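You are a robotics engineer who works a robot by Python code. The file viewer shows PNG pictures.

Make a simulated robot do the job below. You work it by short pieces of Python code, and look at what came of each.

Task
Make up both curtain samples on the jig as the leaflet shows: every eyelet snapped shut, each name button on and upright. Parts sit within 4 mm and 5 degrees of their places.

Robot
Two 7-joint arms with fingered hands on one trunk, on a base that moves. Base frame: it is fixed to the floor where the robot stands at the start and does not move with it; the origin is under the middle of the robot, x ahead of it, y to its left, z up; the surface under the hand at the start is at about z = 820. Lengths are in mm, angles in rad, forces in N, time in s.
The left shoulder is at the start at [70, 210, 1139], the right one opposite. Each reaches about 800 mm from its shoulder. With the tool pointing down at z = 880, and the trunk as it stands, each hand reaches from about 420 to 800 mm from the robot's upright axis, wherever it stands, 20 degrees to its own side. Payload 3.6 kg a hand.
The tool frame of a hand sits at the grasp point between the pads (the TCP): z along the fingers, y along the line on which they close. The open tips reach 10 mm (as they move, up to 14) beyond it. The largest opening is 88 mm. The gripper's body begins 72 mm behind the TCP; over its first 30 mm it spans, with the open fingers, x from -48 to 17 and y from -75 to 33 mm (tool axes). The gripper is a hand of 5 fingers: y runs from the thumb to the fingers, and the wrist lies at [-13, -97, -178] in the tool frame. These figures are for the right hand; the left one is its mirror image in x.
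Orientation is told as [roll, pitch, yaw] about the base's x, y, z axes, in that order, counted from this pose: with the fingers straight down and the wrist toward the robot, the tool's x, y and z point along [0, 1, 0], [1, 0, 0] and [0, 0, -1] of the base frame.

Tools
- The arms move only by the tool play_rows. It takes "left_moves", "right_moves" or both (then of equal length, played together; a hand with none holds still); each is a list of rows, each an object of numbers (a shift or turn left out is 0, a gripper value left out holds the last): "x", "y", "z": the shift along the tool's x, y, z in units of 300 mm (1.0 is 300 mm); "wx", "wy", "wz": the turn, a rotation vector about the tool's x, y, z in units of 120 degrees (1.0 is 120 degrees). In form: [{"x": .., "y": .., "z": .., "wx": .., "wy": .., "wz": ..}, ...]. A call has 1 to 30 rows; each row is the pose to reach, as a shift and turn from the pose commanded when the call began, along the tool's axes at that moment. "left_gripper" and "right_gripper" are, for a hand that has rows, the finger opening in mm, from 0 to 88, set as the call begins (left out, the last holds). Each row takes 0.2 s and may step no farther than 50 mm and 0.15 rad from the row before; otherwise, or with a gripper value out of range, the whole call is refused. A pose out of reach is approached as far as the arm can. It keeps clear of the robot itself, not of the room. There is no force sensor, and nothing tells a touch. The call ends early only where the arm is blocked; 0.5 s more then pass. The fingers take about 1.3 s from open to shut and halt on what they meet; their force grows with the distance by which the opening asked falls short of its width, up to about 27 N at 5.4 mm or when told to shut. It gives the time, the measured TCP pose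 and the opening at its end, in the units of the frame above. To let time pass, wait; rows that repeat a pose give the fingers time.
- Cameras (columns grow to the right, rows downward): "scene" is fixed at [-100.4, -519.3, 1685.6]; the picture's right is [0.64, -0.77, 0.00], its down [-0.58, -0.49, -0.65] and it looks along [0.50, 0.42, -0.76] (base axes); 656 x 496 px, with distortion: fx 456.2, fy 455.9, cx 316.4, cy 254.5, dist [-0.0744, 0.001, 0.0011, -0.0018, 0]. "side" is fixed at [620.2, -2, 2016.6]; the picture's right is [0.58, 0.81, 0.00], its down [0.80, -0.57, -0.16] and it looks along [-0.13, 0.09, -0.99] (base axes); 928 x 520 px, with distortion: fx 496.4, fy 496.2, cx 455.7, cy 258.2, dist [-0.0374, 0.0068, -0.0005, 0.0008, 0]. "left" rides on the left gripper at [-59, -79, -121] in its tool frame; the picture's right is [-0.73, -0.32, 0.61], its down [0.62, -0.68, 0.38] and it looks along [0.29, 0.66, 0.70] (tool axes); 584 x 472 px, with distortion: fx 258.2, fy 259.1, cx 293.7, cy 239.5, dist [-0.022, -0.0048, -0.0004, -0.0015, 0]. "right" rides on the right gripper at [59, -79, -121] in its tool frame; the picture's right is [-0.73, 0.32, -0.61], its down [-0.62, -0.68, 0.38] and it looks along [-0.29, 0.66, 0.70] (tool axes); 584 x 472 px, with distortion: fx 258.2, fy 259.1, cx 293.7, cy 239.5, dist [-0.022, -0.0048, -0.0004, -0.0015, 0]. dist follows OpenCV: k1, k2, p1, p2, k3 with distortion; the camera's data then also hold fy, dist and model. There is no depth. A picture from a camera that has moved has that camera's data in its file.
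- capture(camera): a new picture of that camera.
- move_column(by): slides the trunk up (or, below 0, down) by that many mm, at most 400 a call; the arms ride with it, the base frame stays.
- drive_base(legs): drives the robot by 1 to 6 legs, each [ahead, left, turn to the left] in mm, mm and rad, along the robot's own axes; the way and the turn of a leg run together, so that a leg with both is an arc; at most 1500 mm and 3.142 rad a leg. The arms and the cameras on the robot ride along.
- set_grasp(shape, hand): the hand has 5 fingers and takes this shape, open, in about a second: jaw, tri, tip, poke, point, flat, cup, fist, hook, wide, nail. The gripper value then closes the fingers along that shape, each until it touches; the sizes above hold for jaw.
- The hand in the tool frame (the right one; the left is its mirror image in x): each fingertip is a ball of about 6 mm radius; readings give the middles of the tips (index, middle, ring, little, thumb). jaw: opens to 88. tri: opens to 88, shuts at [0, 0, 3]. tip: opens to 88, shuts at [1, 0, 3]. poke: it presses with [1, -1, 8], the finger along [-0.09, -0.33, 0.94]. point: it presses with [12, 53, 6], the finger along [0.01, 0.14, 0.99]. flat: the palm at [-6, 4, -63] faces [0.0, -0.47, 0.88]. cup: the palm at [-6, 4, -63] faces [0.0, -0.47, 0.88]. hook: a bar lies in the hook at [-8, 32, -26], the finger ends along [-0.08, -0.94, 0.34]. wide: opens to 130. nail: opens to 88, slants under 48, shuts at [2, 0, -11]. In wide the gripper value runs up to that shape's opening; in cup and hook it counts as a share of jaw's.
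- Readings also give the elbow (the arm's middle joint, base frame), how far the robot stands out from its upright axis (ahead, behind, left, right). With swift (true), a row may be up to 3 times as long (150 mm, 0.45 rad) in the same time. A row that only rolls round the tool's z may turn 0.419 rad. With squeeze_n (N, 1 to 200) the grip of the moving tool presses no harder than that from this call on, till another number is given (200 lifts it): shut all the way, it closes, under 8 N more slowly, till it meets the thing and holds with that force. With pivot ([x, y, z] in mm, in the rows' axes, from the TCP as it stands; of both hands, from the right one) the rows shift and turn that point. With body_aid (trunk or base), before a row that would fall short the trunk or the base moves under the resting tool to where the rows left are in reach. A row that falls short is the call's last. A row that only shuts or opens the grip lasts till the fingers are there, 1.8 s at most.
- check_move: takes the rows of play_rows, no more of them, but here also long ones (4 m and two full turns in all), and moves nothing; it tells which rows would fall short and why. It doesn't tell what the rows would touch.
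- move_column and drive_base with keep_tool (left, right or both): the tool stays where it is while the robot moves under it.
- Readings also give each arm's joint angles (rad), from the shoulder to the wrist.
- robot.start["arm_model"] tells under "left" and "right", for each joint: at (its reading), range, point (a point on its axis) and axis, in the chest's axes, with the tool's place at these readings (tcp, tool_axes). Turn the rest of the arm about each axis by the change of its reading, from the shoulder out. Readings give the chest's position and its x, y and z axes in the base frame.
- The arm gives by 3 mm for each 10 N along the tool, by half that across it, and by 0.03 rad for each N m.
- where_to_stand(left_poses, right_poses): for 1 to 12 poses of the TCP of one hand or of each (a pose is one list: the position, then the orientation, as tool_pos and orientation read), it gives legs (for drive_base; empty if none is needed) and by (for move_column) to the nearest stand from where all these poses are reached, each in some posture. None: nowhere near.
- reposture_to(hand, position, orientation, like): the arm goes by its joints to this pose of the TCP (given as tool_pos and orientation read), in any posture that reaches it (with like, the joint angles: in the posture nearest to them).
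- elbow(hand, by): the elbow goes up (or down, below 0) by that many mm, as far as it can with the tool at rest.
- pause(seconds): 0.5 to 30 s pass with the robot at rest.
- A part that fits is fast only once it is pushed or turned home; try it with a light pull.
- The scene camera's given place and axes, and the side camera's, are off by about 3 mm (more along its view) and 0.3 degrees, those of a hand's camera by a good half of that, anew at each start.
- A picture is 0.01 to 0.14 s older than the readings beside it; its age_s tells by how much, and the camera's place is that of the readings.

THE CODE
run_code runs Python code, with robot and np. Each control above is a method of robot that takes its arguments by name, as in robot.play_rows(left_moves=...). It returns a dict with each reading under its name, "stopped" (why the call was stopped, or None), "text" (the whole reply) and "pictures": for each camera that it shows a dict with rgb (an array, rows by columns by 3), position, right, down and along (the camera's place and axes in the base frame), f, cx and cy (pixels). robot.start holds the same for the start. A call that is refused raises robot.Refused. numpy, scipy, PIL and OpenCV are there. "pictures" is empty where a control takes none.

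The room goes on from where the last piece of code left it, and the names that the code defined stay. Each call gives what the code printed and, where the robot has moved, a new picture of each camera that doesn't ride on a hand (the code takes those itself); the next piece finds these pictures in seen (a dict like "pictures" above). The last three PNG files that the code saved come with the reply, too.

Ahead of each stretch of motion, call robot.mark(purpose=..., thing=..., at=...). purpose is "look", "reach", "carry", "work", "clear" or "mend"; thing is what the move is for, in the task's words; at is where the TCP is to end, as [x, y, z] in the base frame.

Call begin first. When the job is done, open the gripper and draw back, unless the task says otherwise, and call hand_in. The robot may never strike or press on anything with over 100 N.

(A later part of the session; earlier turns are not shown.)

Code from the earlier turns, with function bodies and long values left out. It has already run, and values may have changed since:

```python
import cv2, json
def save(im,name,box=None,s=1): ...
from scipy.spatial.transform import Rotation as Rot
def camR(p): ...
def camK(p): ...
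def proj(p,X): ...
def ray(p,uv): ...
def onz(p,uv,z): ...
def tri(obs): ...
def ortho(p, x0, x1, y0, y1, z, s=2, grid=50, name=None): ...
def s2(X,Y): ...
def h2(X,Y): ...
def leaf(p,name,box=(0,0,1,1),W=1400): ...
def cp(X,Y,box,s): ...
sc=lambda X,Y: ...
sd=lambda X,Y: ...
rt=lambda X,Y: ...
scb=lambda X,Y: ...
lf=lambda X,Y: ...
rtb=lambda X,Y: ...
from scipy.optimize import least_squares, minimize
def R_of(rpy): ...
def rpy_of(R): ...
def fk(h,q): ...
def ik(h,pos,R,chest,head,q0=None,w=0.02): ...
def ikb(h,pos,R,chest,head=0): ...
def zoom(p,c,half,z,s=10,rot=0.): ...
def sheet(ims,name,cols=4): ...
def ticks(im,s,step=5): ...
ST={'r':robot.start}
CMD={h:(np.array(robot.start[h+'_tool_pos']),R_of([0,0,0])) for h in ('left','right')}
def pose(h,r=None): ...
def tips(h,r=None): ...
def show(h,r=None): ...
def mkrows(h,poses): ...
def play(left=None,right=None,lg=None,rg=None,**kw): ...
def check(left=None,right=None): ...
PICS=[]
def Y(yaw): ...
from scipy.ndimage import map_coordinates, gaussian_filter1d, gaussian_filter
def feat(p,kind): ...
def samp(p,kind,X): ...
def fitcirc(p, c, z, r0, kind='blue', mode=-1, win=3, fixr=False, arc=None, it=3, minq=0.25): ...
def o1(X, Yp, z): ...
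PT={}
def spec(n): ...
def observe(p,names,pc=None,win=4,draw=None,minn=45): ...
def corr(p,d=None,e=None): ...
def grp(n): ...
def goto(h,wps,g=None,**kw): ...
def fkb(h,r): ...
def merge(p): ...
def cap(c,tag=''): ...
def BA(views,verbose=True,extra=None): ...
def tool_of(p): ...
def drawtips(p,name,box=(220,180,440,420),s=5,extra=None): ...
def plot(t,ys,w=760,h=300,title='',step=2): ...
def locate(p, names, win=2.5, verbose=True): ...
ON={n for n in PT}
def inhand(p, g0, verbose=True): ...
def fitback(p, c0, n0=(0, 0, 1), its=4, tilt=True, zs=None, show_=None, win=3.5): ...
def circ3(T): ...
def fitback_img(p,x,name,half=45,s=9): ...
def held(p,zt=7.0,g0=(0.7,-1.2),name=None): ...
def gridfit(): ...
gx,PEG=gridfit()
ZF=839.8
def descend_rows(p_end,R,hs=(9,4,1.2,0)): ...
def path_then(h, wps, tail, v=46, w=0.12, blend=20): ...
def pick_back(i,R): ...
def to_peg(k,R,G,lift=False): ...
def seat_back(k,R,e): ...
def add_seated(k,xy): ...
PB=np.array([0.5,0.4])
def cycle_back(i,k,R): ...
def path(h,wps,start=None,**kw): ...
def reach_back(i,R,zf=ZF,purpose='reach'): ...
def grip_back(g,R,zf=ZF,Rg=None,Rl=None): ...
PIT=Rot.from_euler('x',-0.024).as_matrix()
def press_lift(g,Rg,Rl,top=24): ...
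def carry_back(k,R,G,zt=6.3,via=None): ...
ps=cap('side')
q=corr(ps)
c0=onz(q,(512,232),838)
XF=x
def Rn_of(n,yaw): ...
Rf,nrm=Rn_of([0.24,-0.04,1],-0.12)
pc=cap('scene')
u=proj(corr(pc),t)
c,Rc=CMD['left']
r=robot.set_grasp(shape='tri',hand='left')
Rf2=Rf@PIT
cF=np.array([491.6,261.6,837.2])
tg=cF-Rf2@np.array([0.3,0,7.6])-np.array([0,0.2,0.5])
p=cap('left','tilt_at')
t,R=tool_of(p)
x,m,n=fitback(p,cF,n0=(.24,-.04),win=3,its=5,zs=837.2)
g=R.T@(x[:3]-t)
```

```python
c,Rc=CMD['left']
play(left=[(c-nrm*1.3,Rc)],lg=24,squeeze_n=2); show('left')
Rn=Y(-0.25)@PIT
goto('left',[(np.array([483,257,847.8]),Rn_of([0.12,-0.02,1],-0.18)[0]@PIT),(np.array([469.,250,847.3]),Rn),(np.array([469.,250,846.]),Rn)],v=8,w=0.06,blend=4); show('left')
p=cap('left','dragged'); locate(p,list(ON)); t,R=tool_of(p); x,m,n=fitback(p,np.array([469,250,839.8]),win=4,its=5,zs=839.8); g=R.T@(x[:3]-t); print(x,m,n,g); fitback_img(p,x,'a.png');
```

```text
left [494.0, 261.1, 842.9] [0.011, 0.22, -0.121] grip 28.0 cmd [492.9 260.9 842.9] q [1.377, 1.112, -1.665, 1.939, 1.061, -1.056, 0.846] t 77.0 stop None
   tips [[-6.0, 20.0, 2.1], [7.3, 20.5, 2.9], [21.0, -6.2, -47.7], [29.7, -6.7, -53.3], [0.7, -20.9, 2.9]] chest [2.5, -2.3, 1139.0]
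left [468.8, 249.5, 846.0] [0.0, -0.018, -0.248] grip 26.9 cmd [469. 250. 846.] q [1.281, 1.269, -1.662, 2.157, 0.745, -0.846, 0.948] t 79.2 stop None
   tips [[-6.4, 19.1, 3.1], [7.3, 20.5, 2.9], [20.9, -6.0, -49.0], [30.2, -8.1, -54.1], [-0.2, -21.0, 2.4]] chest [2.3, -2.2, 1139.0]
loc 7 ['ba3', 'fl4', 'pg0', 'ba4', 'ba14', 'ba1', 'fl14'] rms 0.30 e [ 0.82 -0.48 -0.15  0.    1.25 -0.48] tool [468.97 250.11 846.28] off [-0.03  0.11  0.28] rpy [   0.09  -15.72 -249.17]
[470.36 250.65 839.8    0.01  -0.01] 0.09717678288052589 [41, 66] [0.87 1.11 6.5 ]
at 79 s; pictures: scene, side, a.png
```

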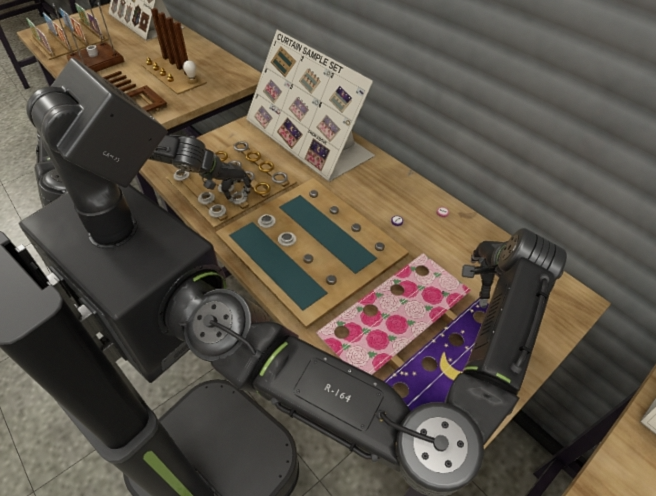

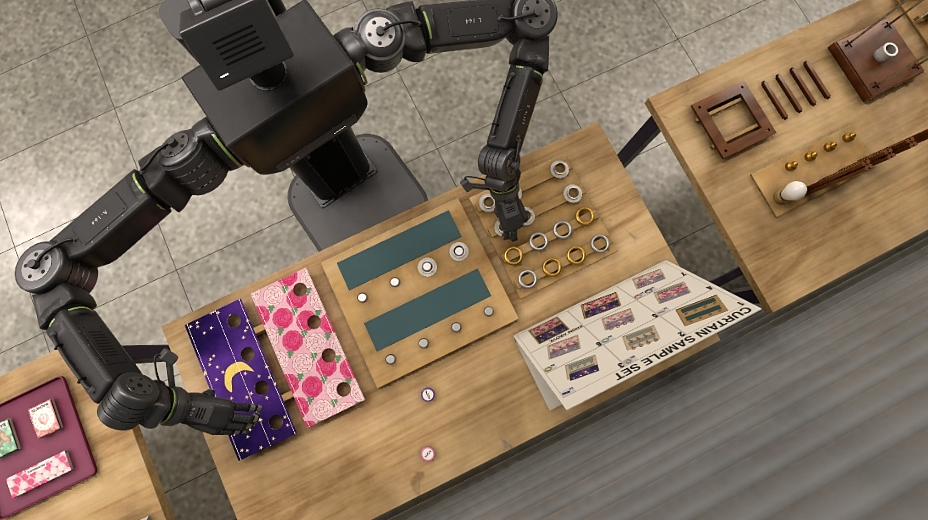

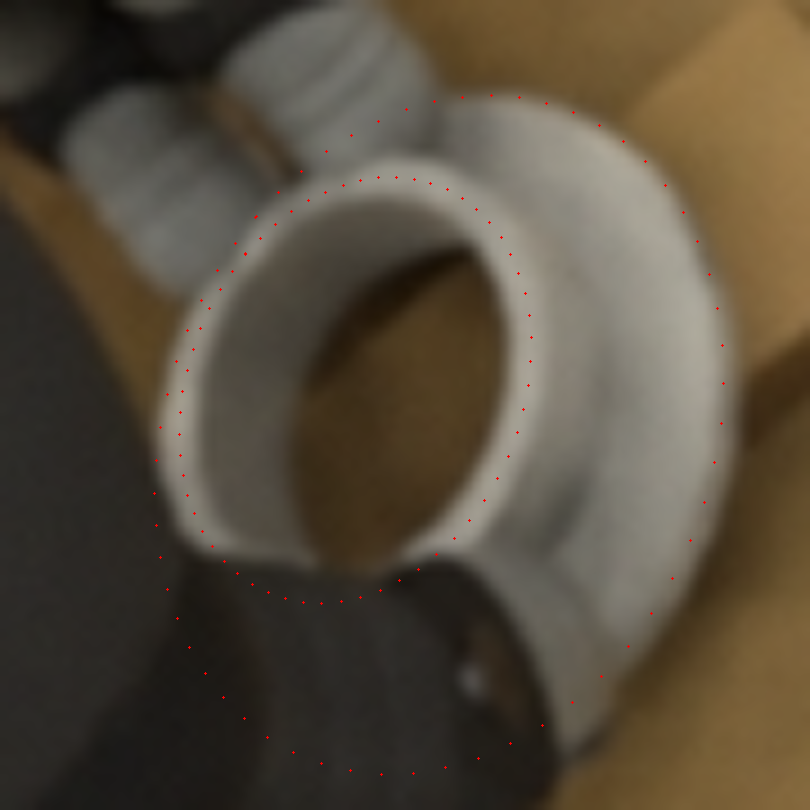

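```python
play(left=[CMD['left']],lg=54)
c=CMD['left'][0]; tg=np.array([470.0,250.4,ZF-2.8-0.5])
play(left=[(tg+[0,0,h],Rn) for h in (5,1.5,0)]); show('left')
p=cap('left','rim_at'); locate(p,list(ON)); t,R=tool_of(p); x,m,n=fitback(p,np.array([470,250.5,839.8]),win=3,zs=839.8); g=R.T@(x[:3]-t); print(x,m,n,g); IM=[fitback_img(p,x,None,s=7)]
play(left=[CMD['left']],lg=41,squeeze_n=2); show('left'); print(circ3(ST['r']['left_fingertips']))
p=cap('left','rim_grip'); locate(p,list(ON)); t,R=tool_of(p); x,m,n=fitback(p,x[:3],win=4,its=5); print(x,m,n,R.T@(x[:3]-t)); IM.append(fitback_img(p,x,None,s=7)); sheet(IM,'a.png')
```

```text
left [470.4, 249.8, 837.0] [0.0, -0.018, -0.248] grip 54.4 cmd [470.  250.4 836.5] q [1.26, 1.258, -1.667, 2.14, 0.717, -0.831, 0.962] t 81.5 stop None
   tips [[-7.4, 32.8, 4.0], [6.2, 33.2, 3.3], [21.2, -5.5, -45.9], [30.7, -7.2, -52.1], [-1.0, -33.8, 2.6]] chest [2.5, -2.1, 1138.9]
loc 7 ['ba3', 'fl4', 'pg0', 'ba4', 'ba14', 'ba1', 'fl14'] rms 0.31 e [ 0.47 -0.23  0.47  0.93  1.31 -1.43] tool [470.48 250.48 837.03] off [0.48 0.08 0.53] rpy [  -0.08  -15.43 -249.47]
[470.54 250.9  839.8   -0.01  -0.01] 0.10224588327925588 [56, 68] [ 0.43 -0.   -2.77]
left [470.4, 249.7, 837.1] [0.0, -0.018, -0.248] grip 40.1 cmd [470.  250.4 836.5] q [1.26, 1.257, -1.667, 2.14, 0.717, -0.831, 0.962] t 82.9 stop None
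   tips [[-7.0, 26.0, 4.5], [7.3, 26.2, 4.4], [19.8, -6.1, -48.6], [29.4, -7.1, -54.2], [-0.2, -27.9, 2.4]] chest [2.5, -2.1, 1138.9]
(array([ 0.52, -0.43]), np.float64(27.479371555951452))
loc 6 ['ba3', 'fl4', 'ba4', 'ba14', 'ba1', 'fl14'] rms 0.23 e [ 0.29 -0.44  0.15  0.9   0.22 -1.06] tool [470.3  250.13 836.76] off [ 0.3  -0.27  0.26] rpy [   0.17  -16.43 -249.02]
[471.27 251.18 839.15  -0.    -0.  ] 0.0965680649827032 [30, 66] [ 1.26  0.72 -2.38]
at 83 s; pictures: scene, side, a.png
```

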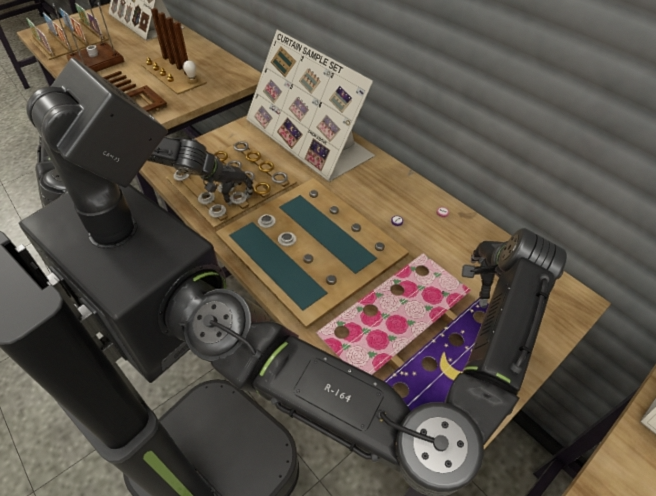

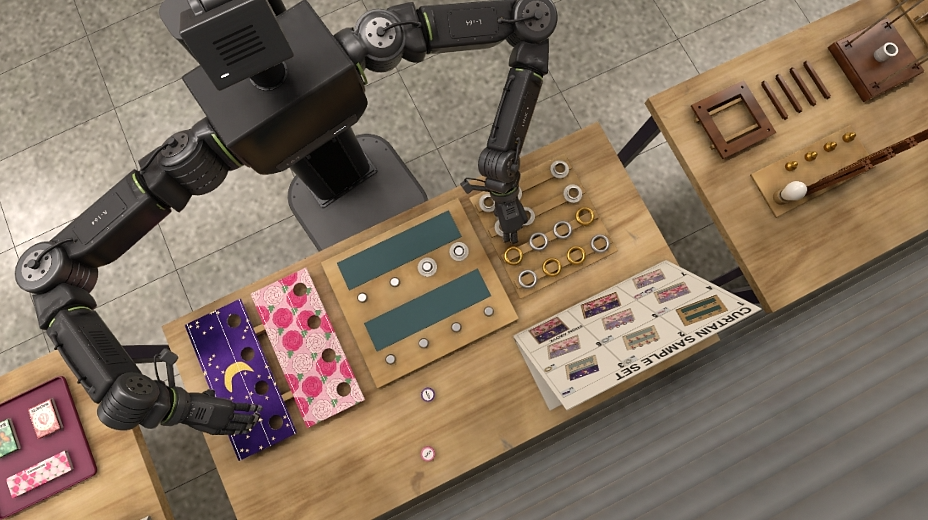

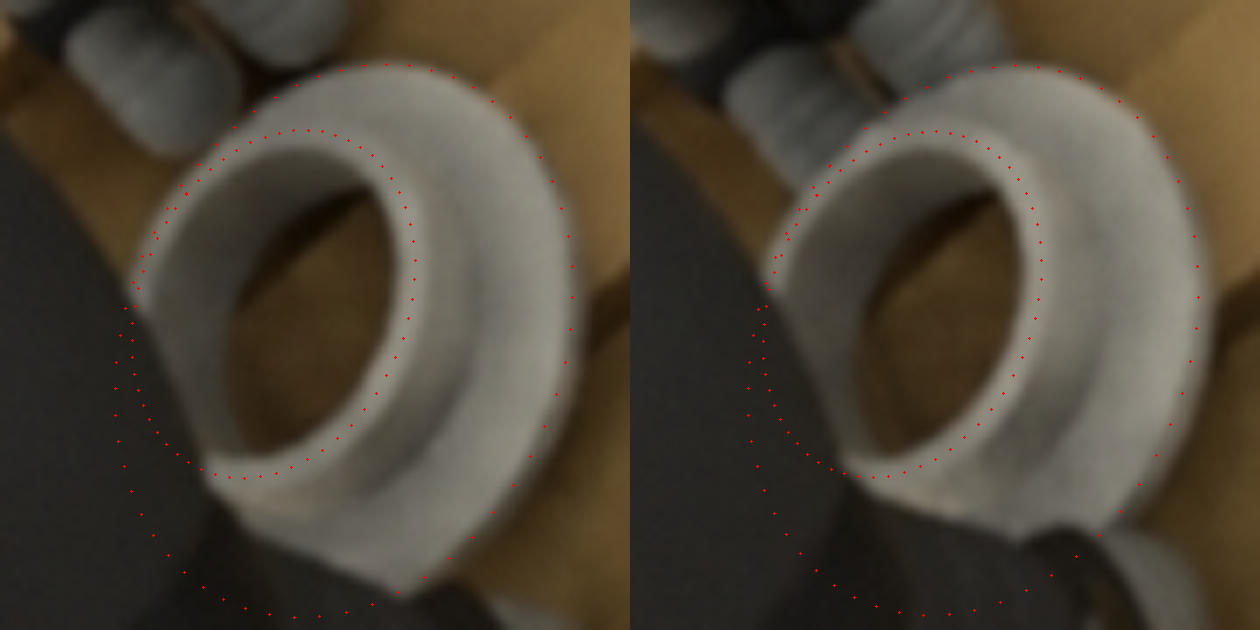

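```python
robot.mark(purpose='carry',thing='eyelet back onto a peg of the jig',at=[427.,-41.,845.])
c=CMD['left'][0]
play(left=[(c+[0,0,h],Rn) for h in (3,8,14,19,22)]); show('left')
p=cap('left','rim_lift'); locate(p,list(ON)); t,R=tool_of(p); x,m,n=fitback(p,t+R@np.array([.5,0,-2.5]),win=4,its=5); print(x,m,n,R.T@(x[:3]-t)); IM.append(fitback_img(p,x,None,s=7)); sheet(IM[1:],'a.png')
```

```text
left [469.5, 250.9, 858.7] [0.0, -0.018, -0.248] grip 40.3 cmd [470.  250.4 858.5] q [1.299, 1.279, -1.641, 2.169, 0.785, -0.869, 0.923] t 84.5 stop None
   tips [[-7.0, 26.0, 4.5], [7.3, 26.2, 4.4], [21.2, -5.0, -47.7], [30.8, -7.0, -52.8], [-0.2, -27.9, 2.4]] chest [2.5, -2.1, 1138.9]
loc 7 ['ba3', 'fl4', 'ba4', 'ri4', 'ba14', 'ba1', 'fl14'] rms 0.35 e [ 0.32  0.07 -0.63  0.85  0.3  -0.77] tool [470.14 250.73 857.93] off [ 0.14  0.33 -0.57] rpy [  -0.11  -16.66 -248.6 ]
[465.55 250.85 866.52   0.03  -0.06] 0.14624436170965183 [38, 62] [-1.01 -4.33 -8.66]
at 85 s; pictures: scene, side, a.png
```

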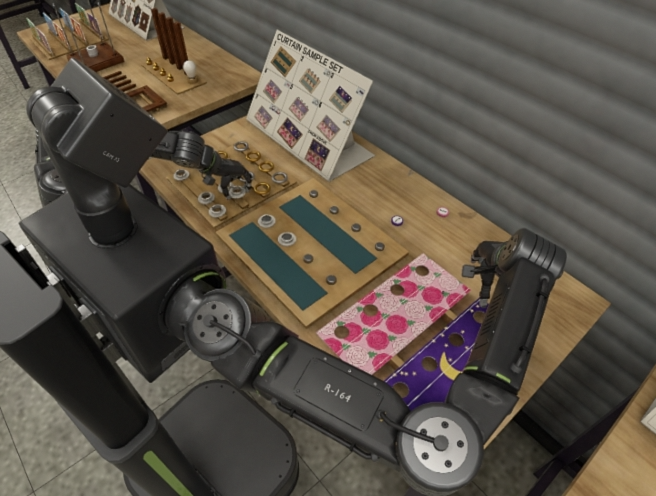

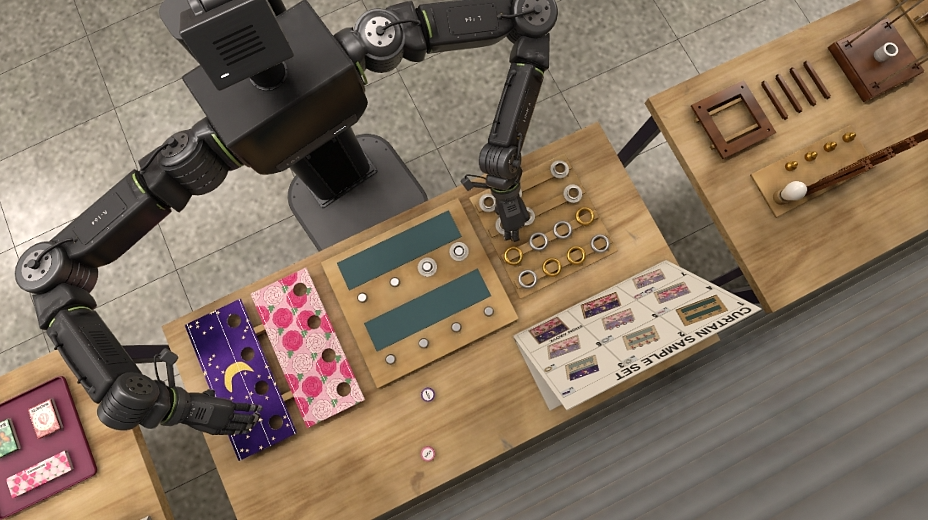

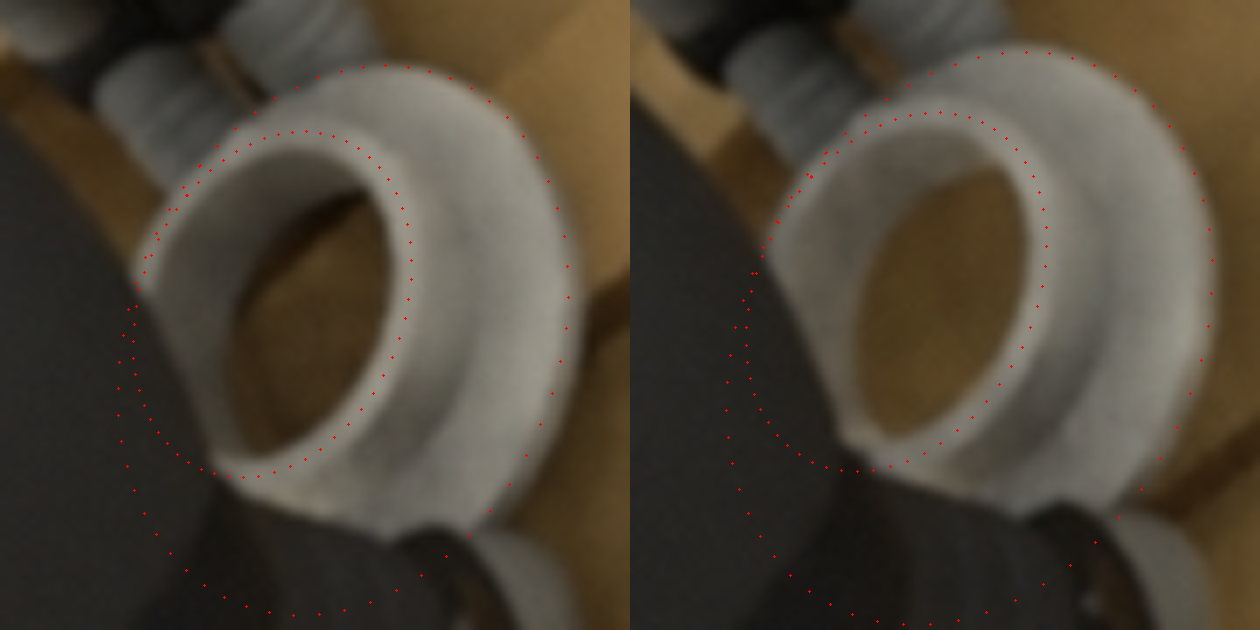

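```python
def tagpic(t): return [q for q in PICS if q['tag']==t][-1]
def crop(q,s=6,box=(255,220,365,345)): return cv2.resize(q['rgb'][box[1]:box[3],box[0]:box[2]],None,fx=s,fy=s,interpolation=cv2.INTER_CUBIC)
def shift_in_hand(a,b,g,r=21.5):
    # image shift (px) of the held part between two pictures, inside its outline
    t,R=tool_of(a); c=t+R@np.array(g); th=np.linspace(0,6.28,40)
    m=np.zeros(a['rgb'].shape[:2],np.uint8); cv2.fillPoly(m,[proj(corr(a),c+r*np.c_[np.cos(th),np.sin(th),0*th]).astype(np.int32)],1)
    A_=feat(a,'blue');B_=feat(b,'blue'); m=(m>0)&(A_>60); yy,xx=np.nonzero(cv2.dilate(m.astype(np.uint8),np.ones((3,3)))); 
    ga=cv2.GaussianBlur(A_,(0,0),0.8)-cv2.GaussianBlur(A_,(0,0),3); gb=cv2.GaussianBlur(B_,(0,0),0.8)-cv2.GaussianBlur(B_,(0,0),3)
    f=lambda d:-np.corrcoef(ga[yy,xx],map_coordinates(gb,[yy+d[1],xx+d[0]],order=1))[0,1]
    d0=min(((dx,dy) for dx in range(-8,9) for dy in range(-8,9)),key=f); so=minimize(f,np.array(d0,float)+0.05,method='Nelder-Mead',options=dict(xatol=0.02,initial_simplex=np.array(d0)+np.array([[0,0],[.5,0],[0,.5]])))
    return so.x,-so.fun
a,b=tagpic('rim_grip'),tagpic('rim_lift'); print(shift_in_hand(a,b,[.5,0,-2.8]))
sheet([crop(a),crop(b)],'a.png')
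```

```text
(array([0.68, 0.06]), np.float64(0.9526071577690819))
at 85 s; pictures: a.png
```

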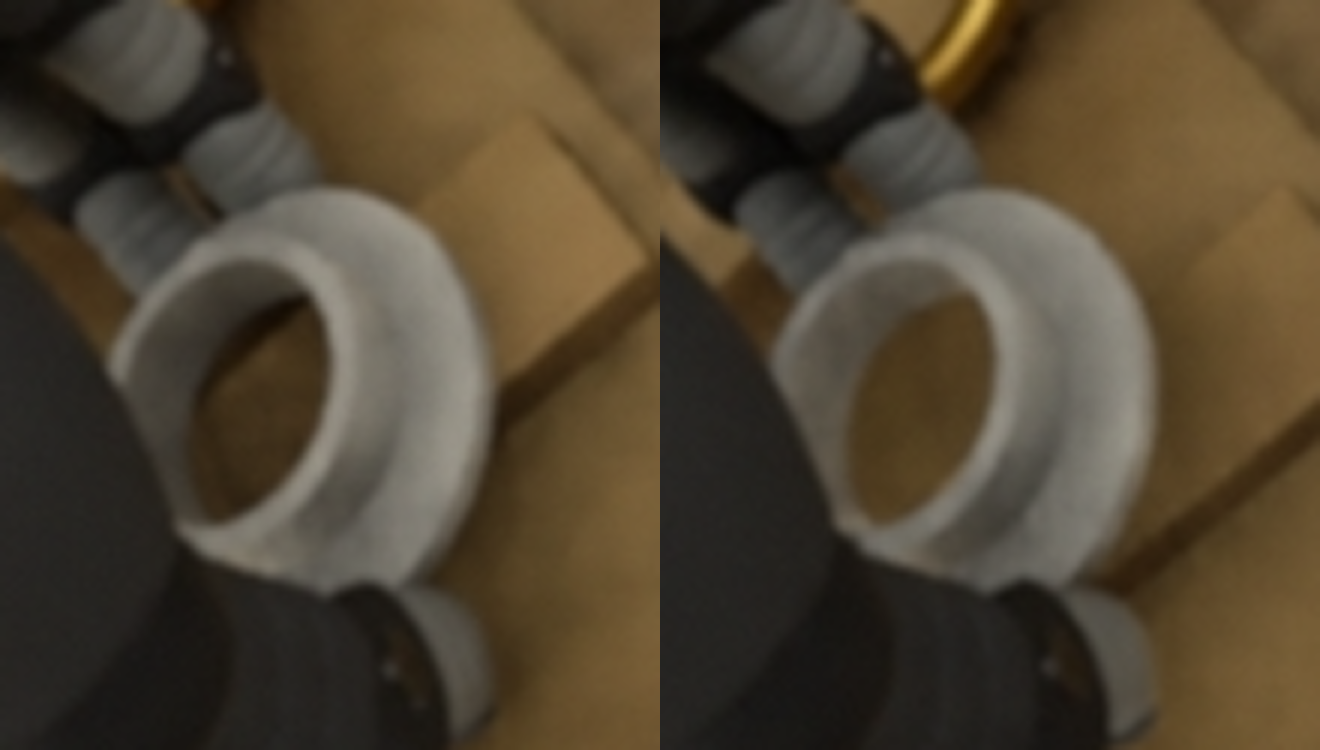

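```python
Rb=Y(-0.55)@PIT
def carry_to(k,R,G,ref,lift=False,zt=-2.5):
    pg=PEG[k]+PB; hv=np.r_[pg,851.5]-R@np.r_[G[:2],0]-np.array([0.1,0.0,0.4]); c,Rc=CMD['left']
    robot.mark(purpose='carry',thing='eyelet back onto a peg of the jig',at=[float(hv[0]),float(hv[1]),846.])
    pre=[(c+[0,0,h],Rc) for h in (3,9)] if lift else []
    st=pre[-1] if pre else None
    wp=([(np.r_[c[:2],867],Rc)] if lift else [(np.r_[c[:2],866],Rc)])+[(np.r_[hv[:2],867],R),(hv+[0,0,4],R)]
    play(left=pre+path('left',wp,start=st,v=42,blend=10)+[(hv,R)]); show('left')
    ON.discard('pg%d'%k)
    p=cap('left','hov%d'%k); locate(p,list(ON)); t,Rt=tool_of(p)
    d,cc=shift_in_hand(ref,p,np.r_[G[:2],zt]); w=t+Rt@np.r_[G[:2],zt]; e=w[:2]-pg; print('shift',d,round(cc,2),'err',e)
    IM.append(crop(p))
    return d,cc,e
def drop_back(k,R,e):
    c=CMD['left'][0]; tg=np.r_[c[:2]-0.6*e,845.3]
    play(left=descend_rows(tg,R,(2.5,0.7,0)))
    robot.mark(purpose='clear',thing='eyelet back',at=[float(tg[0]),float(tg[1]),876.])
    play(left=[CMD['left']],lg=53); show('left')
    p=cap('left','seat%d'%k); locate(p,list(ON))
    x,m,n=fitback(p,np.r_[PEG[k]+PB,839.85],win=3,zs=839.85); xf,_,_=fitback(p,x[:3],win=2); print('seated',x,round(m,2),n,'d',x[:2]-PEG[k],'free',xf); IM.append(fitback_img(p,x,None,s=7))
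    add_seated(k,x[:2]); return x
IM=[]
d,cc,e=carry_to(6,Rb,np.array([0.5,0.1]),tagpic('rim_grip'))
if np.abs(d).max()<2.5 and cc>0.75 and np.abs(e).max()<3: drop_back(6,Rb,e)
sheet(IM,'a.png')
```

```text
left [425.9, -43.2, 850.2] [0.002, -0.023, -0.549] grip 40.7 cmd [427.2 -40.8 851.1] q [1.353, 0.428, -1.744, 2.087, 0.613, -1.211, 1.309] t 87.2 stop None
   tips [[-6.0, 24.7, 4.7], [6.9, 26.1, 2.6], [21.2, -5.0, -47.7], [30.7, -7.3, -53.2], [-0.4, -27.5, 2.2]] chest [2.2, -1.6, 1139.3]
loc 7 ['hr2', 'ba15', 'pg7', 'br', 'bm', 'hr3', 'fl15'] rms 0.19 e [ 0.07  0.63 -0.15  0.91 -0.77  0.66] tool [425.94 -41.92 850.14] off [-1.24 -1.1  -0.96] rpy [   3.4   -23.12 -548.46]
shift [ 0.07 -0.14] 0.87 err [-1.39 -1.08]
left [429.5, -40.2, 846.1] [0.002, -0.023, -0.549] grip 54.8 cmd [428.  -40.2 845.3] q [1.344, 0.431, -1.747, 2.077, 0.606, -1.201, 1.306] t 89.6 stop None
   tips [[-7.0, 33.1, 3.7], [6.7, 32.7, 4.2], [21.3, -4.8, -47.2], [30.9, -7.2, -52.0], [-0.4, -28.8, 3.0]] chest [3.8, -1.4, 1138.4]
loc 8 ['hr2', 'ba15', 'pg7', 'pg3', 'br', 'bm', 'hr3', 'fl15'] rms 0.22 e [-0.12 -0.34 -0.2   0.41  0.37  0.91] tool [429.36 -41.29 845.8 ] off [ 1.35 -1.11  0.5 ] rpy [   2.31  -22.81 -547.9 ]
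seated [433.2  -41.56 839.85   0.02  -0.08] 0.24 [54, 50] d [ 6.08 -0.71] free [432.82 -41.52 840.33   0.03  -0.09]
at 90 s; pictures: scene, side, a.png
```

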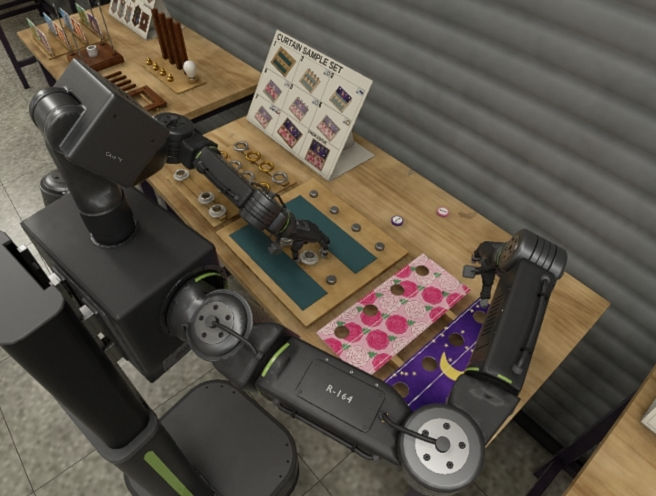

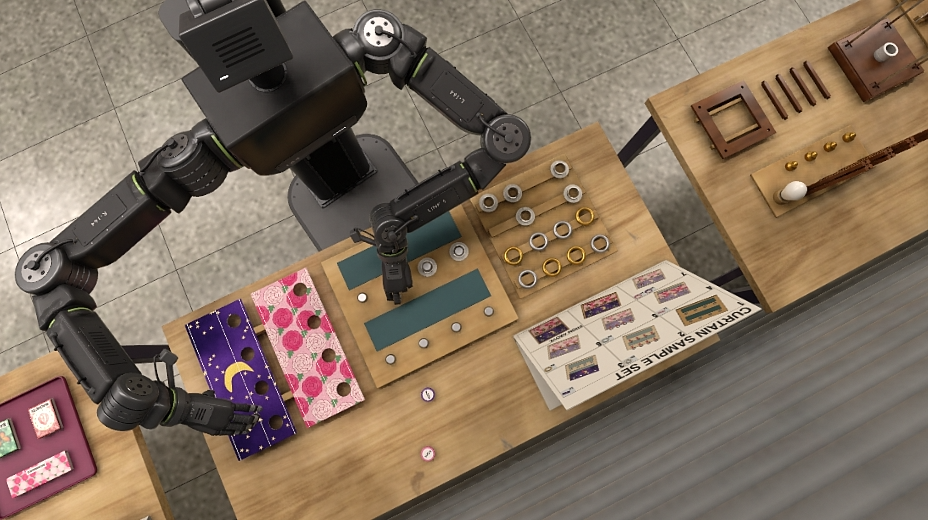

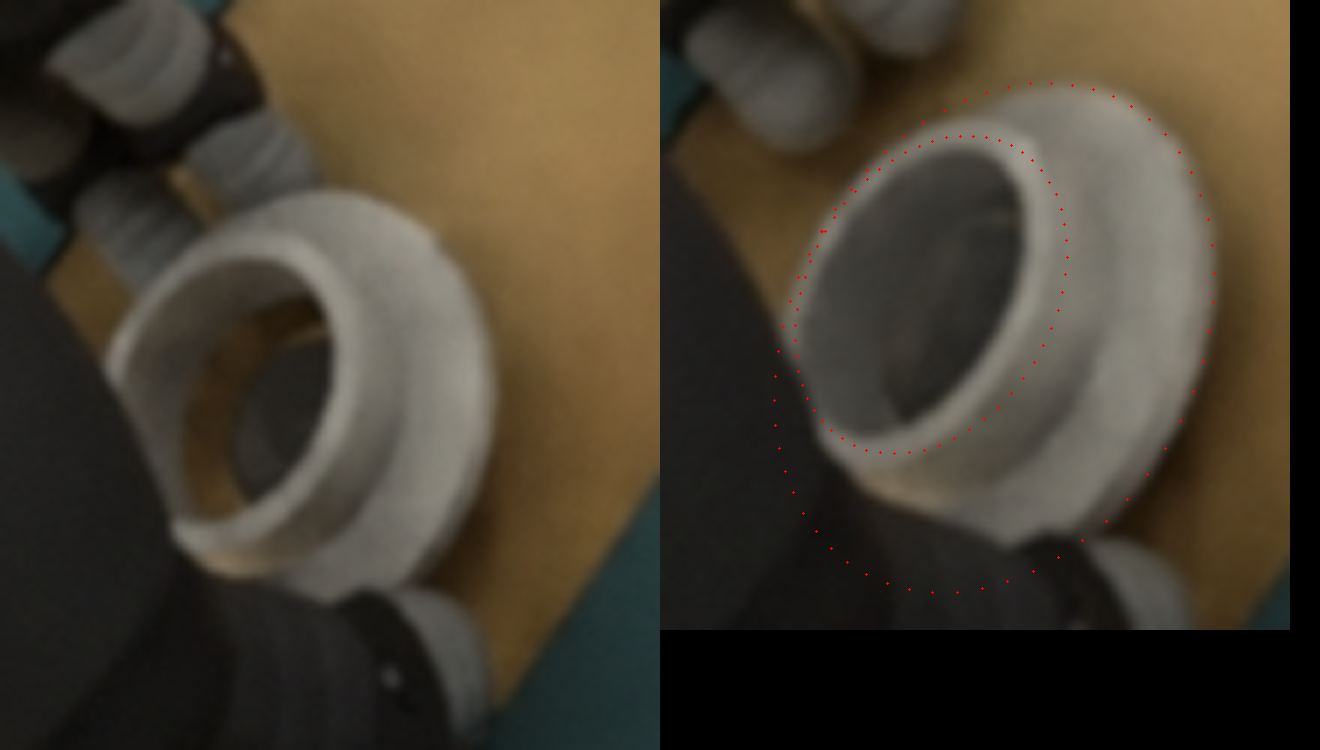

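```python
c=CMD['left'][0]
play(left=[(c+[-1.5,0.8,2.3],Rb)]*2,lg=57); show('left')
ON.discard('fl16');ON.discard('ba16')
def seatcheck(k):
    p=cap('left','seat%d'%k); locate(p,list(ON-{'fl1%d'%k,'ba1%d'%k}))
    x,m,n=fitback(p,np.r_[PEG[k]+PB,839.85],win=3,zs=839.85); xf,_,_=fitback(p,x[:3],win=2); print('seated',x,round(m,2),n,'d',x[:2]-PEG[k],'free',xf); IM.append(fitback_img(p,x,None,s=7))
    ok=np.linalg.norm(x[:2]-PEG[k]-PB)<2 and np.abs(x[3:]).max()<0.05
    if ok: add_seated(k,x[:2])
    return ok
IM=[]; print(seatcheck(6)); sheet(IM,'a.png')
```

```text
left [425.2, -39.5, 846.6] [0.002, -0.025, -0.549] grip 64.5 cmd [426.5 -39.4 847.6] q [1.344, 0.44, -1.747, 2.093, 0.602, -1.206, 1.309] t 90.7 stop None
   tips [[-7.0, 34.3, 4.0], [6.6, 33.9, 3.9], [21.3, -4.8, -47.2], [30.9, -7.2, -52.0], [-1.1, -48.6, 0.2]] chest [2.7, -0.7, 1138.7]
loc 6 ['ba15', 'pg7', 'br', 'bm', 'hr3', 'fl15'] rms 0.23 e [ 1.21 -0.04 -0.45  1.31  1.14  0.86] tool [426.78 -39.13 846.47] off [ 0.27  0.24 -1.13] rpy [   2.86  -23.24 -548.99]
seated [427.97 -40.69 839.85  -0.01  -0.01] 0.1 [90, 90] d [0.86 0.16] free [427.81 -40.71 840.05  -0.01  -0.01]
True
at 91 s; pictures: scene, side, a.png
```

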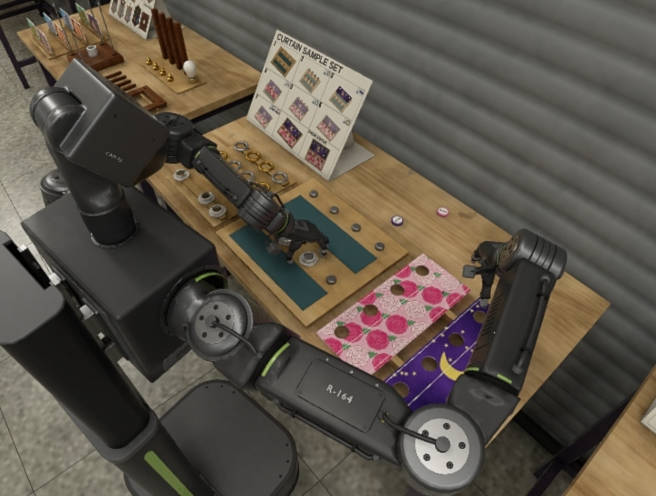

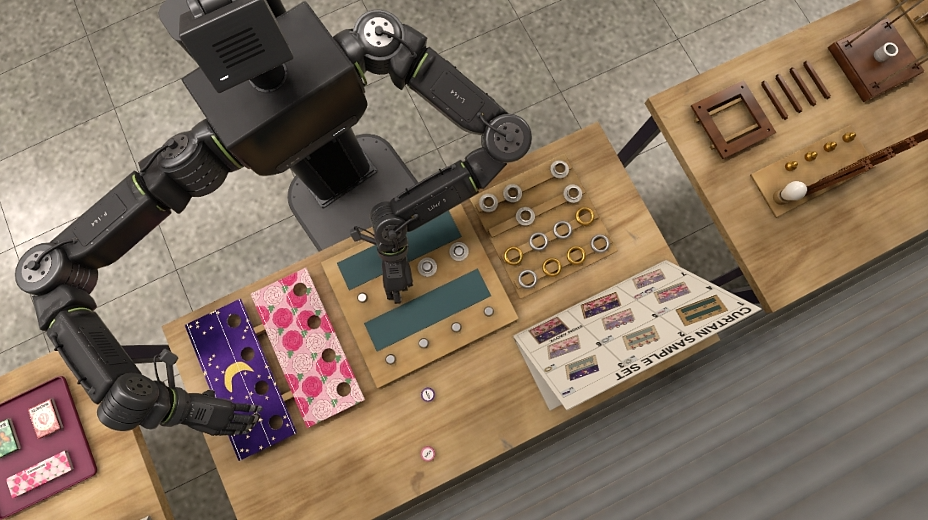

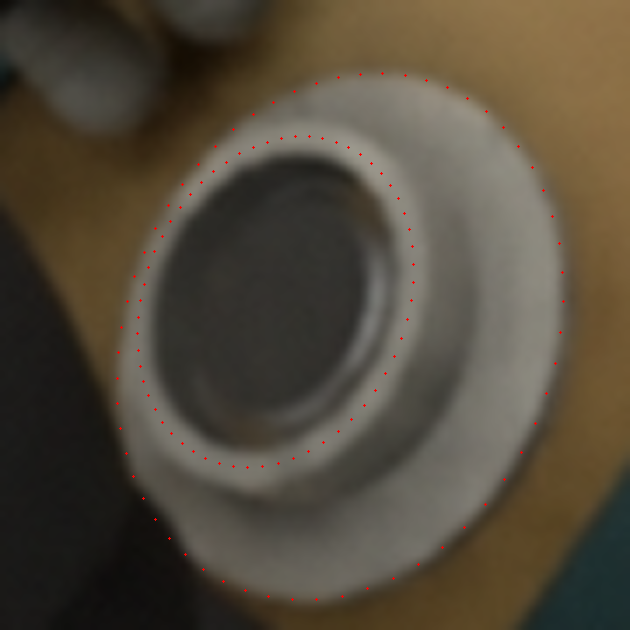

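```python
def cycle_rim(i,k,Rp,Rd):
    b=PT['fl%d'%i][:2]; tg=np.r_[b,ZF-2.8]-Rp@np.array([0.4,0,0])-np.array([0.5,0.5,0.5])
    robot.mark(purpose='reach',thing='eyelet back',at=[float(v) for v in tg])
    c,Rc=CMD['left']
    ps=path('left',[(np.r_[c[:2],874],Rc),(np.r_[tg[:2],874],Rp),(tg+[0,0,17],Rp)],v=47,blend=12)+descend_rows(tg,Rp,(9,3.5,0.8,0))
    play(left=ps,lg=54)
    ON.discard('fl%d'%i);ON.discard('ba%d'%i)
    p=cap('left','at%d'%i); locate(p,list(ON)); t,Rt=tool_of(p)
    x,m,n=fitback(p,np.r_[b,ZF],win=3,zs=ZF); g=Rt.T@(x[:3]-t); print('back',x,round(m,2),n,'moved',x[:2]-b,'tool',g)
    if np.abs(g[:2]).max()>3 or not -4.5<g[2]<0 or np.abs(x[3:]).max()>0.08: IM.append(crop(p)); raise SystemExit('check pick')
    c=CMD['left'][0]; d=np.array([g[0]-0.4 if abs(g[0]-0.4)>1 else 0,0,0]); dz=g[2]+2.8 if abs(g[2]+2.8)>0.6 else 0
    play(left=[(c+Rp@d*0.8-[0,0,dz],Rp)],lg=41,squeeze_n=2); print('grip',ST['r']['left_grip_width'],circ3(ST['r']['left_fingertips']))
    ref=cap('left','grip%d'%i); locate(ref,list(ON),verbose=False); t,Rt=tool_of(ref); IM.append(crop(ref))
    x,m,n=fitback(ref,x[:3],win=3,zs=ZF); G=Rt.T@(x[:3]-t); print('gripped',x,round(m,2),G)
    if not 38.5<ST['r']['left_grip_width']<43.5 or np.abs(x[3:]).max()>0.1 or np.abs(G[:2]).max()>3: raise SystemExit('check grip')
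    d,cc,e=carry_to(k,Rd,G,ref,lift=True,zt=G[2])
    if np.abs(d).max()>3 or cc<0.72 or np.abs(e).max()>3.2: raise SystemExit('check hover')
    c=CMD['left'][0]; off=tool_of(PICS[-1])[0]-c
    tg=np.r_[c[:2]-0.3*e,847.0]
    play(left=descend_rows(tg,Rd,(1.5,0)))
    robot.mark(purpose='clear',thing='eyelet back',at=[float(tg[0]),float(tg[1]),874.])
    play(left=[CMD['left']],lg=54); show('left')
    if not seatcheck(k): raise SystemExit('check seat')
Rp=Y(-0.4)@PIT; Rd=Y(-0.65)@PIT
IM=[]
try: cycle_rim(1,7,Rp,Rd)
except SystemExit as e: print('HALT',e)
sheet(IM,'a.png')
```

```text
loc 5 ['ba3', 'fl4', 'ba5', 'fl5', 'ba4'] rms 0.42 e [ 0.33 -0.02 -0.15 -0.35  0.59 -0.5 ] tool [479.12 310.02 837.25] off [0.74 1.06 0.75] rpy [   0.74  -24.96 -402.66]
back [479.06 310.07 839.8   -0.02  -0.01] 0.1 [56, 58] moved [0.02 0.24] tool [ 0.02 -0.01 -2.55]
grip 40.5 (array([-1.35, -2.28]), np.float64(28.020466118988757))
gripped [477.97 310.29 839.8   -0.01  -0.01] 0.1 [ 0.07 -1.54 -2.59]
left [415.1, -124.9, 851.2] [-0.002, -0.03, -0.65] grip 40.1 cmd [ 414.5 -125.2  851.1] q [1.325, 0.183, -1.726, 1.913, 0.63, -1.206, 1.267] t 99.6 stop None
   tips [[-7.1, 24.1, 4.6], [7.2, 24.4, 4.1], [21.5, -5.9, -47.4], [30.4, -6.6, -51.6], [-0.8, -30.3, 2.3]] chest [4.8, -2.0, 1143.8]
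loc 4 ['fl16', 'ba16', 'hr1', 'hr3'] rms 0.35 e [-0.74 -0.   -0.58  0.13  1.18  0.81] tool [ 414.22 -124.17  850.73] off [-0.3   1.01 -0.4 ] rpy [  -1.95  -27.79 -650.4 ]
shift [-0.1  -0.12] 0.95 err [-0.45  1.06]
left [416.2, -125.1, 847.8] [-0.001, -0.031, -0.652] grip 57.0 cmd [ 414.7 -125.5  847. ] q [1.318, 0.182, -1.73, 1.902, 0.621, -1.199, 1.265] t 102.0 stop None
   tips [[-8.1, 32.8, 3.5], [6.5, 32.7, 3.1], [21.5, -6.0, -46.3], [30.4, -6.6, -51.6], [0.7, -32.6, 2.9]] chest [4.5, -2.8, 1144.7]
loc 6 ['hr2', 'fl16', 'br', 'ba16', 'hr1', 'hr3'] rms 0.28 e [ 0.21 -0.18 -0.81  1.03  1.47  2.  ] tool [ 416.56 -125.13  846.78] off [ 1.91  0.37 -0.22] rpy [  -0.71  -27.24 -649.14]
seated [ 413.32 -124.81  839.85   -0.01   -0.  ] 0.1 [67, 90] d [ 0.38 -0.22] free [ 413.17 -124.81  840.04   -0.01   -0.  ]
at 102 s; pictures: scene, side, a.png
```

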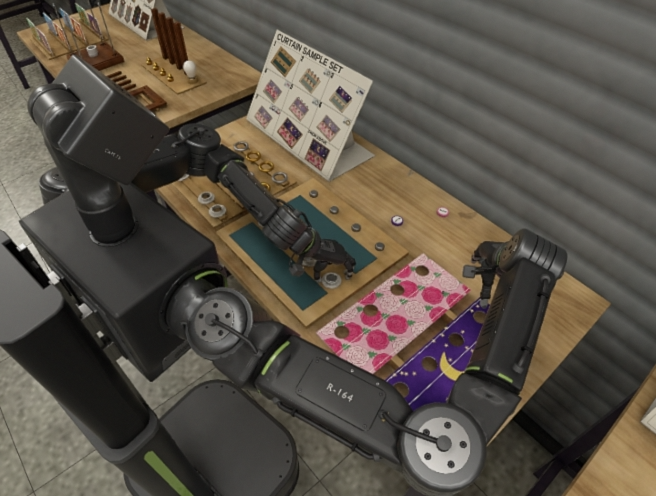

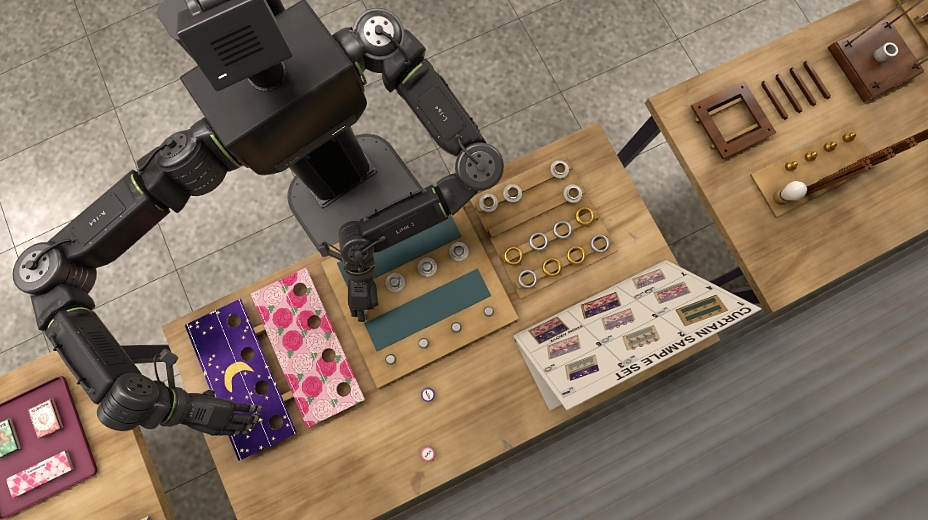

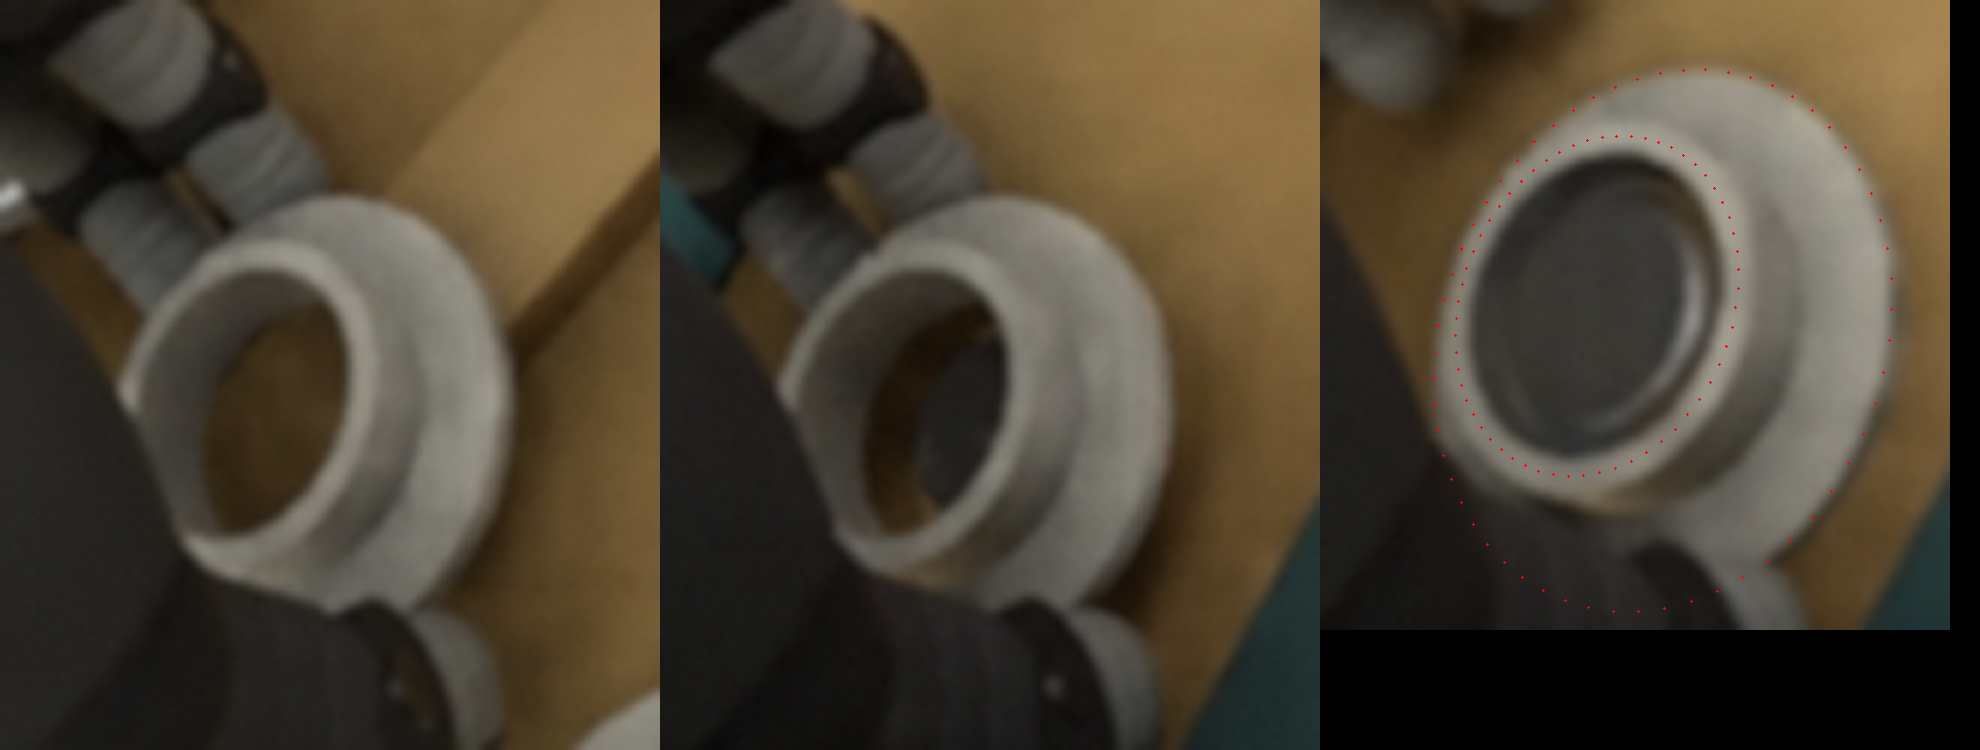

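```python
IM=[]
try:
    cycle_rim(4,3,Rp,Rd); cycle_rim(5,2,Rp,Rd)
except SystemExit as e: print('HALT',e)
sheet([cv2.resize(i,None,fx=.7,fy=.7) for i in IM],'a.png',3)
```

```text
loc 5 ['ba5', 'pg0', 'pg1', 'ba14', 'fl14'] rms 0.20 e [ 0.81  0.34  0.49  1.29  1.01 -0.51] tool [398.88 256.53 837.24] off [0.52 0.64 0.74] rpy [  -1.3   -21.33 -402.12]
back [398.59 256.96 839.8   -0.01  -0.02] 0.1 [57, 66] moved [-0.43  0.2 ] tool [ 0.28 -0.38 -2.57]
grip 40.6 (array([ 1.34, -1.71]), np.float64(27.42198943287022))
gripped [397.77 257.35 839.8    0.01  -0.02] 0.1 [ 0.77 -0.98 -2.97]
left [571.6, -151.6, 850.5] [0.001, -0.023, -0.648] grip 40.6 cmd [ 570.7 -152.   851.1] q [1.381, -0.005, -1.695, 1.192, 0.972, -0.855, 0.785] t 111.0 stop None
   tips [[-8.6, 25.3, 4.4], [6.1, 25.3, 3.9], [20.9, -6.0, -47.9], [30.9, -6.6, -53.2], [0.3, -28.8, 2.4]] chest [3.7, -1.5, 1146.6]
loc 2 ['pg2', 'hr3'] rms 0.49 e [ 0.14  0.03 -0.5  -1.13  0.18  1.55] tool [ 571.35 -151.37  850.43] off [ 0.62  0.63 -0.7 ] rpy [   0.37  -22.82 -646.58]
shift [-1.31 -0.24] 0.88 err [0.46 0.67]
left [572.6, -152.1, 848.1] [0.002, -0.025, -0.65] grip 55.8 cmd [ 570.6 -152.2  847. ] q [1.375, -0.005, -1.696, 1.189, 0.965, -0.85, 0.784] t 113.4 stop None
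   tips [[-8.7, 32.7, 4.4], [7.2, 32.7, 4.0], [20.5, -6.2, -45.7], [30.8, -6.6, -51.7], [0.3, -30.7, 3.6]] chest [4.6, -2.9, 1146.7]
loc 2 ['pg2', 'hr3'] rms 0.76 e [ 0.28  0.63 -0.84 -0.53  0.13  1.53] tool [ 572.55 -151.11  847.49] off [1.95 1.09 0.49] rpy [   1.67  -24.37 -647.83]
seated [ 570.97 -151.09  839.85   -0.01   -0.  ] 0.1 [62, 87] d [0.95 0.1 ] free [ 570.81 -151.07  840.05   -0.01   -0.  ]
loc 4 ['ba7', 'pg0', 'ba14', 'fl14'] rms 0.23 e [ 0.23  0.72 -0.29  1.84  0.98  0.28] tool [414.19 319.53 837.31] off [0.95 0.91 0.81] rpy [   0.7   -23.74 -398.36]
back [413.84 319.53 839.8   -0.02  -0.02] 0.1 [59, 66] moved [-0.05  0.03] tool [-0.13 -0.25 -2.49]
grip 42.1 (array([-1.92,  1.34]), np.float64(27.25879708950226))
gripped [414.94 319.11 839.8   -0.02  -0.01] 0.1 [ 0.27  0.83 -2.81]
left [583.0, -68.1, 850.8] [-0.001, -0.021, -0.647] grip 41.1 cmd [583.8 -66.8 851.1] q [1.44, 0.239, -1.744, 1.391, 1.03, -0.801, 0.752] t 124.0 stop None
   tips [[-7.0, 27.1, 4.0], [7.7, 28.0, 3.9], [21.1, -6.0, -48.3], [31.3, -5.8, -54.3], [0.1, -28.2, 3.2]] chest [3.1, -1.9, 1139.4]
loc 4 ['fl13', 'pg1', 'br', 'ba13'] rms 0.55 e [ 0.05  0.3  -0.36 -0.91 -0.35  1.98] tool [583.61 -67.25 850.35] off [-0.16 -0.49 -0.73] rpy [   0.11  -20.71 -645.13]
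shift [0.97 0.76] 0.89 err [-0.31 -0.45]
left [584.1, -67.3, 847.4] [-0.001, -0.021, -0.647] grip 57.3 cmd [583.9 -66.6 847. ] q [1.433, 0.239, -1.745, 1.388, 1.025, -0.796, 0.752] t 126.9 stop None
   tips [[-6.4, 32.5, 4.4], [7.5, 33.4, 3.4], [21.4, -6.2, -45.9], [29.2, -7.0, -51.8], [0.1, -38.0, 2.3]] chest [2.8, -1.7, 1139.4]
loc 3 ['fl13', 'pg1', 'ba13'] rms 0.68 e [-0.65  0.07 -0.62 -0.52  0.1   0.6 ] tool [583.57 -66.09 846.93] off [-0.3   0.54 -0.07] rpy [   0.16  -21.22 -645.89]
seated [586.   -67.86 839.85  -0.01  -0.01] 0.1 [86, 88] d [ 1.8  -0.41] free [586.26 -67.87 839.54  -0.01  -0.01]
at 127 s; pictures: scene, side, a.png
```

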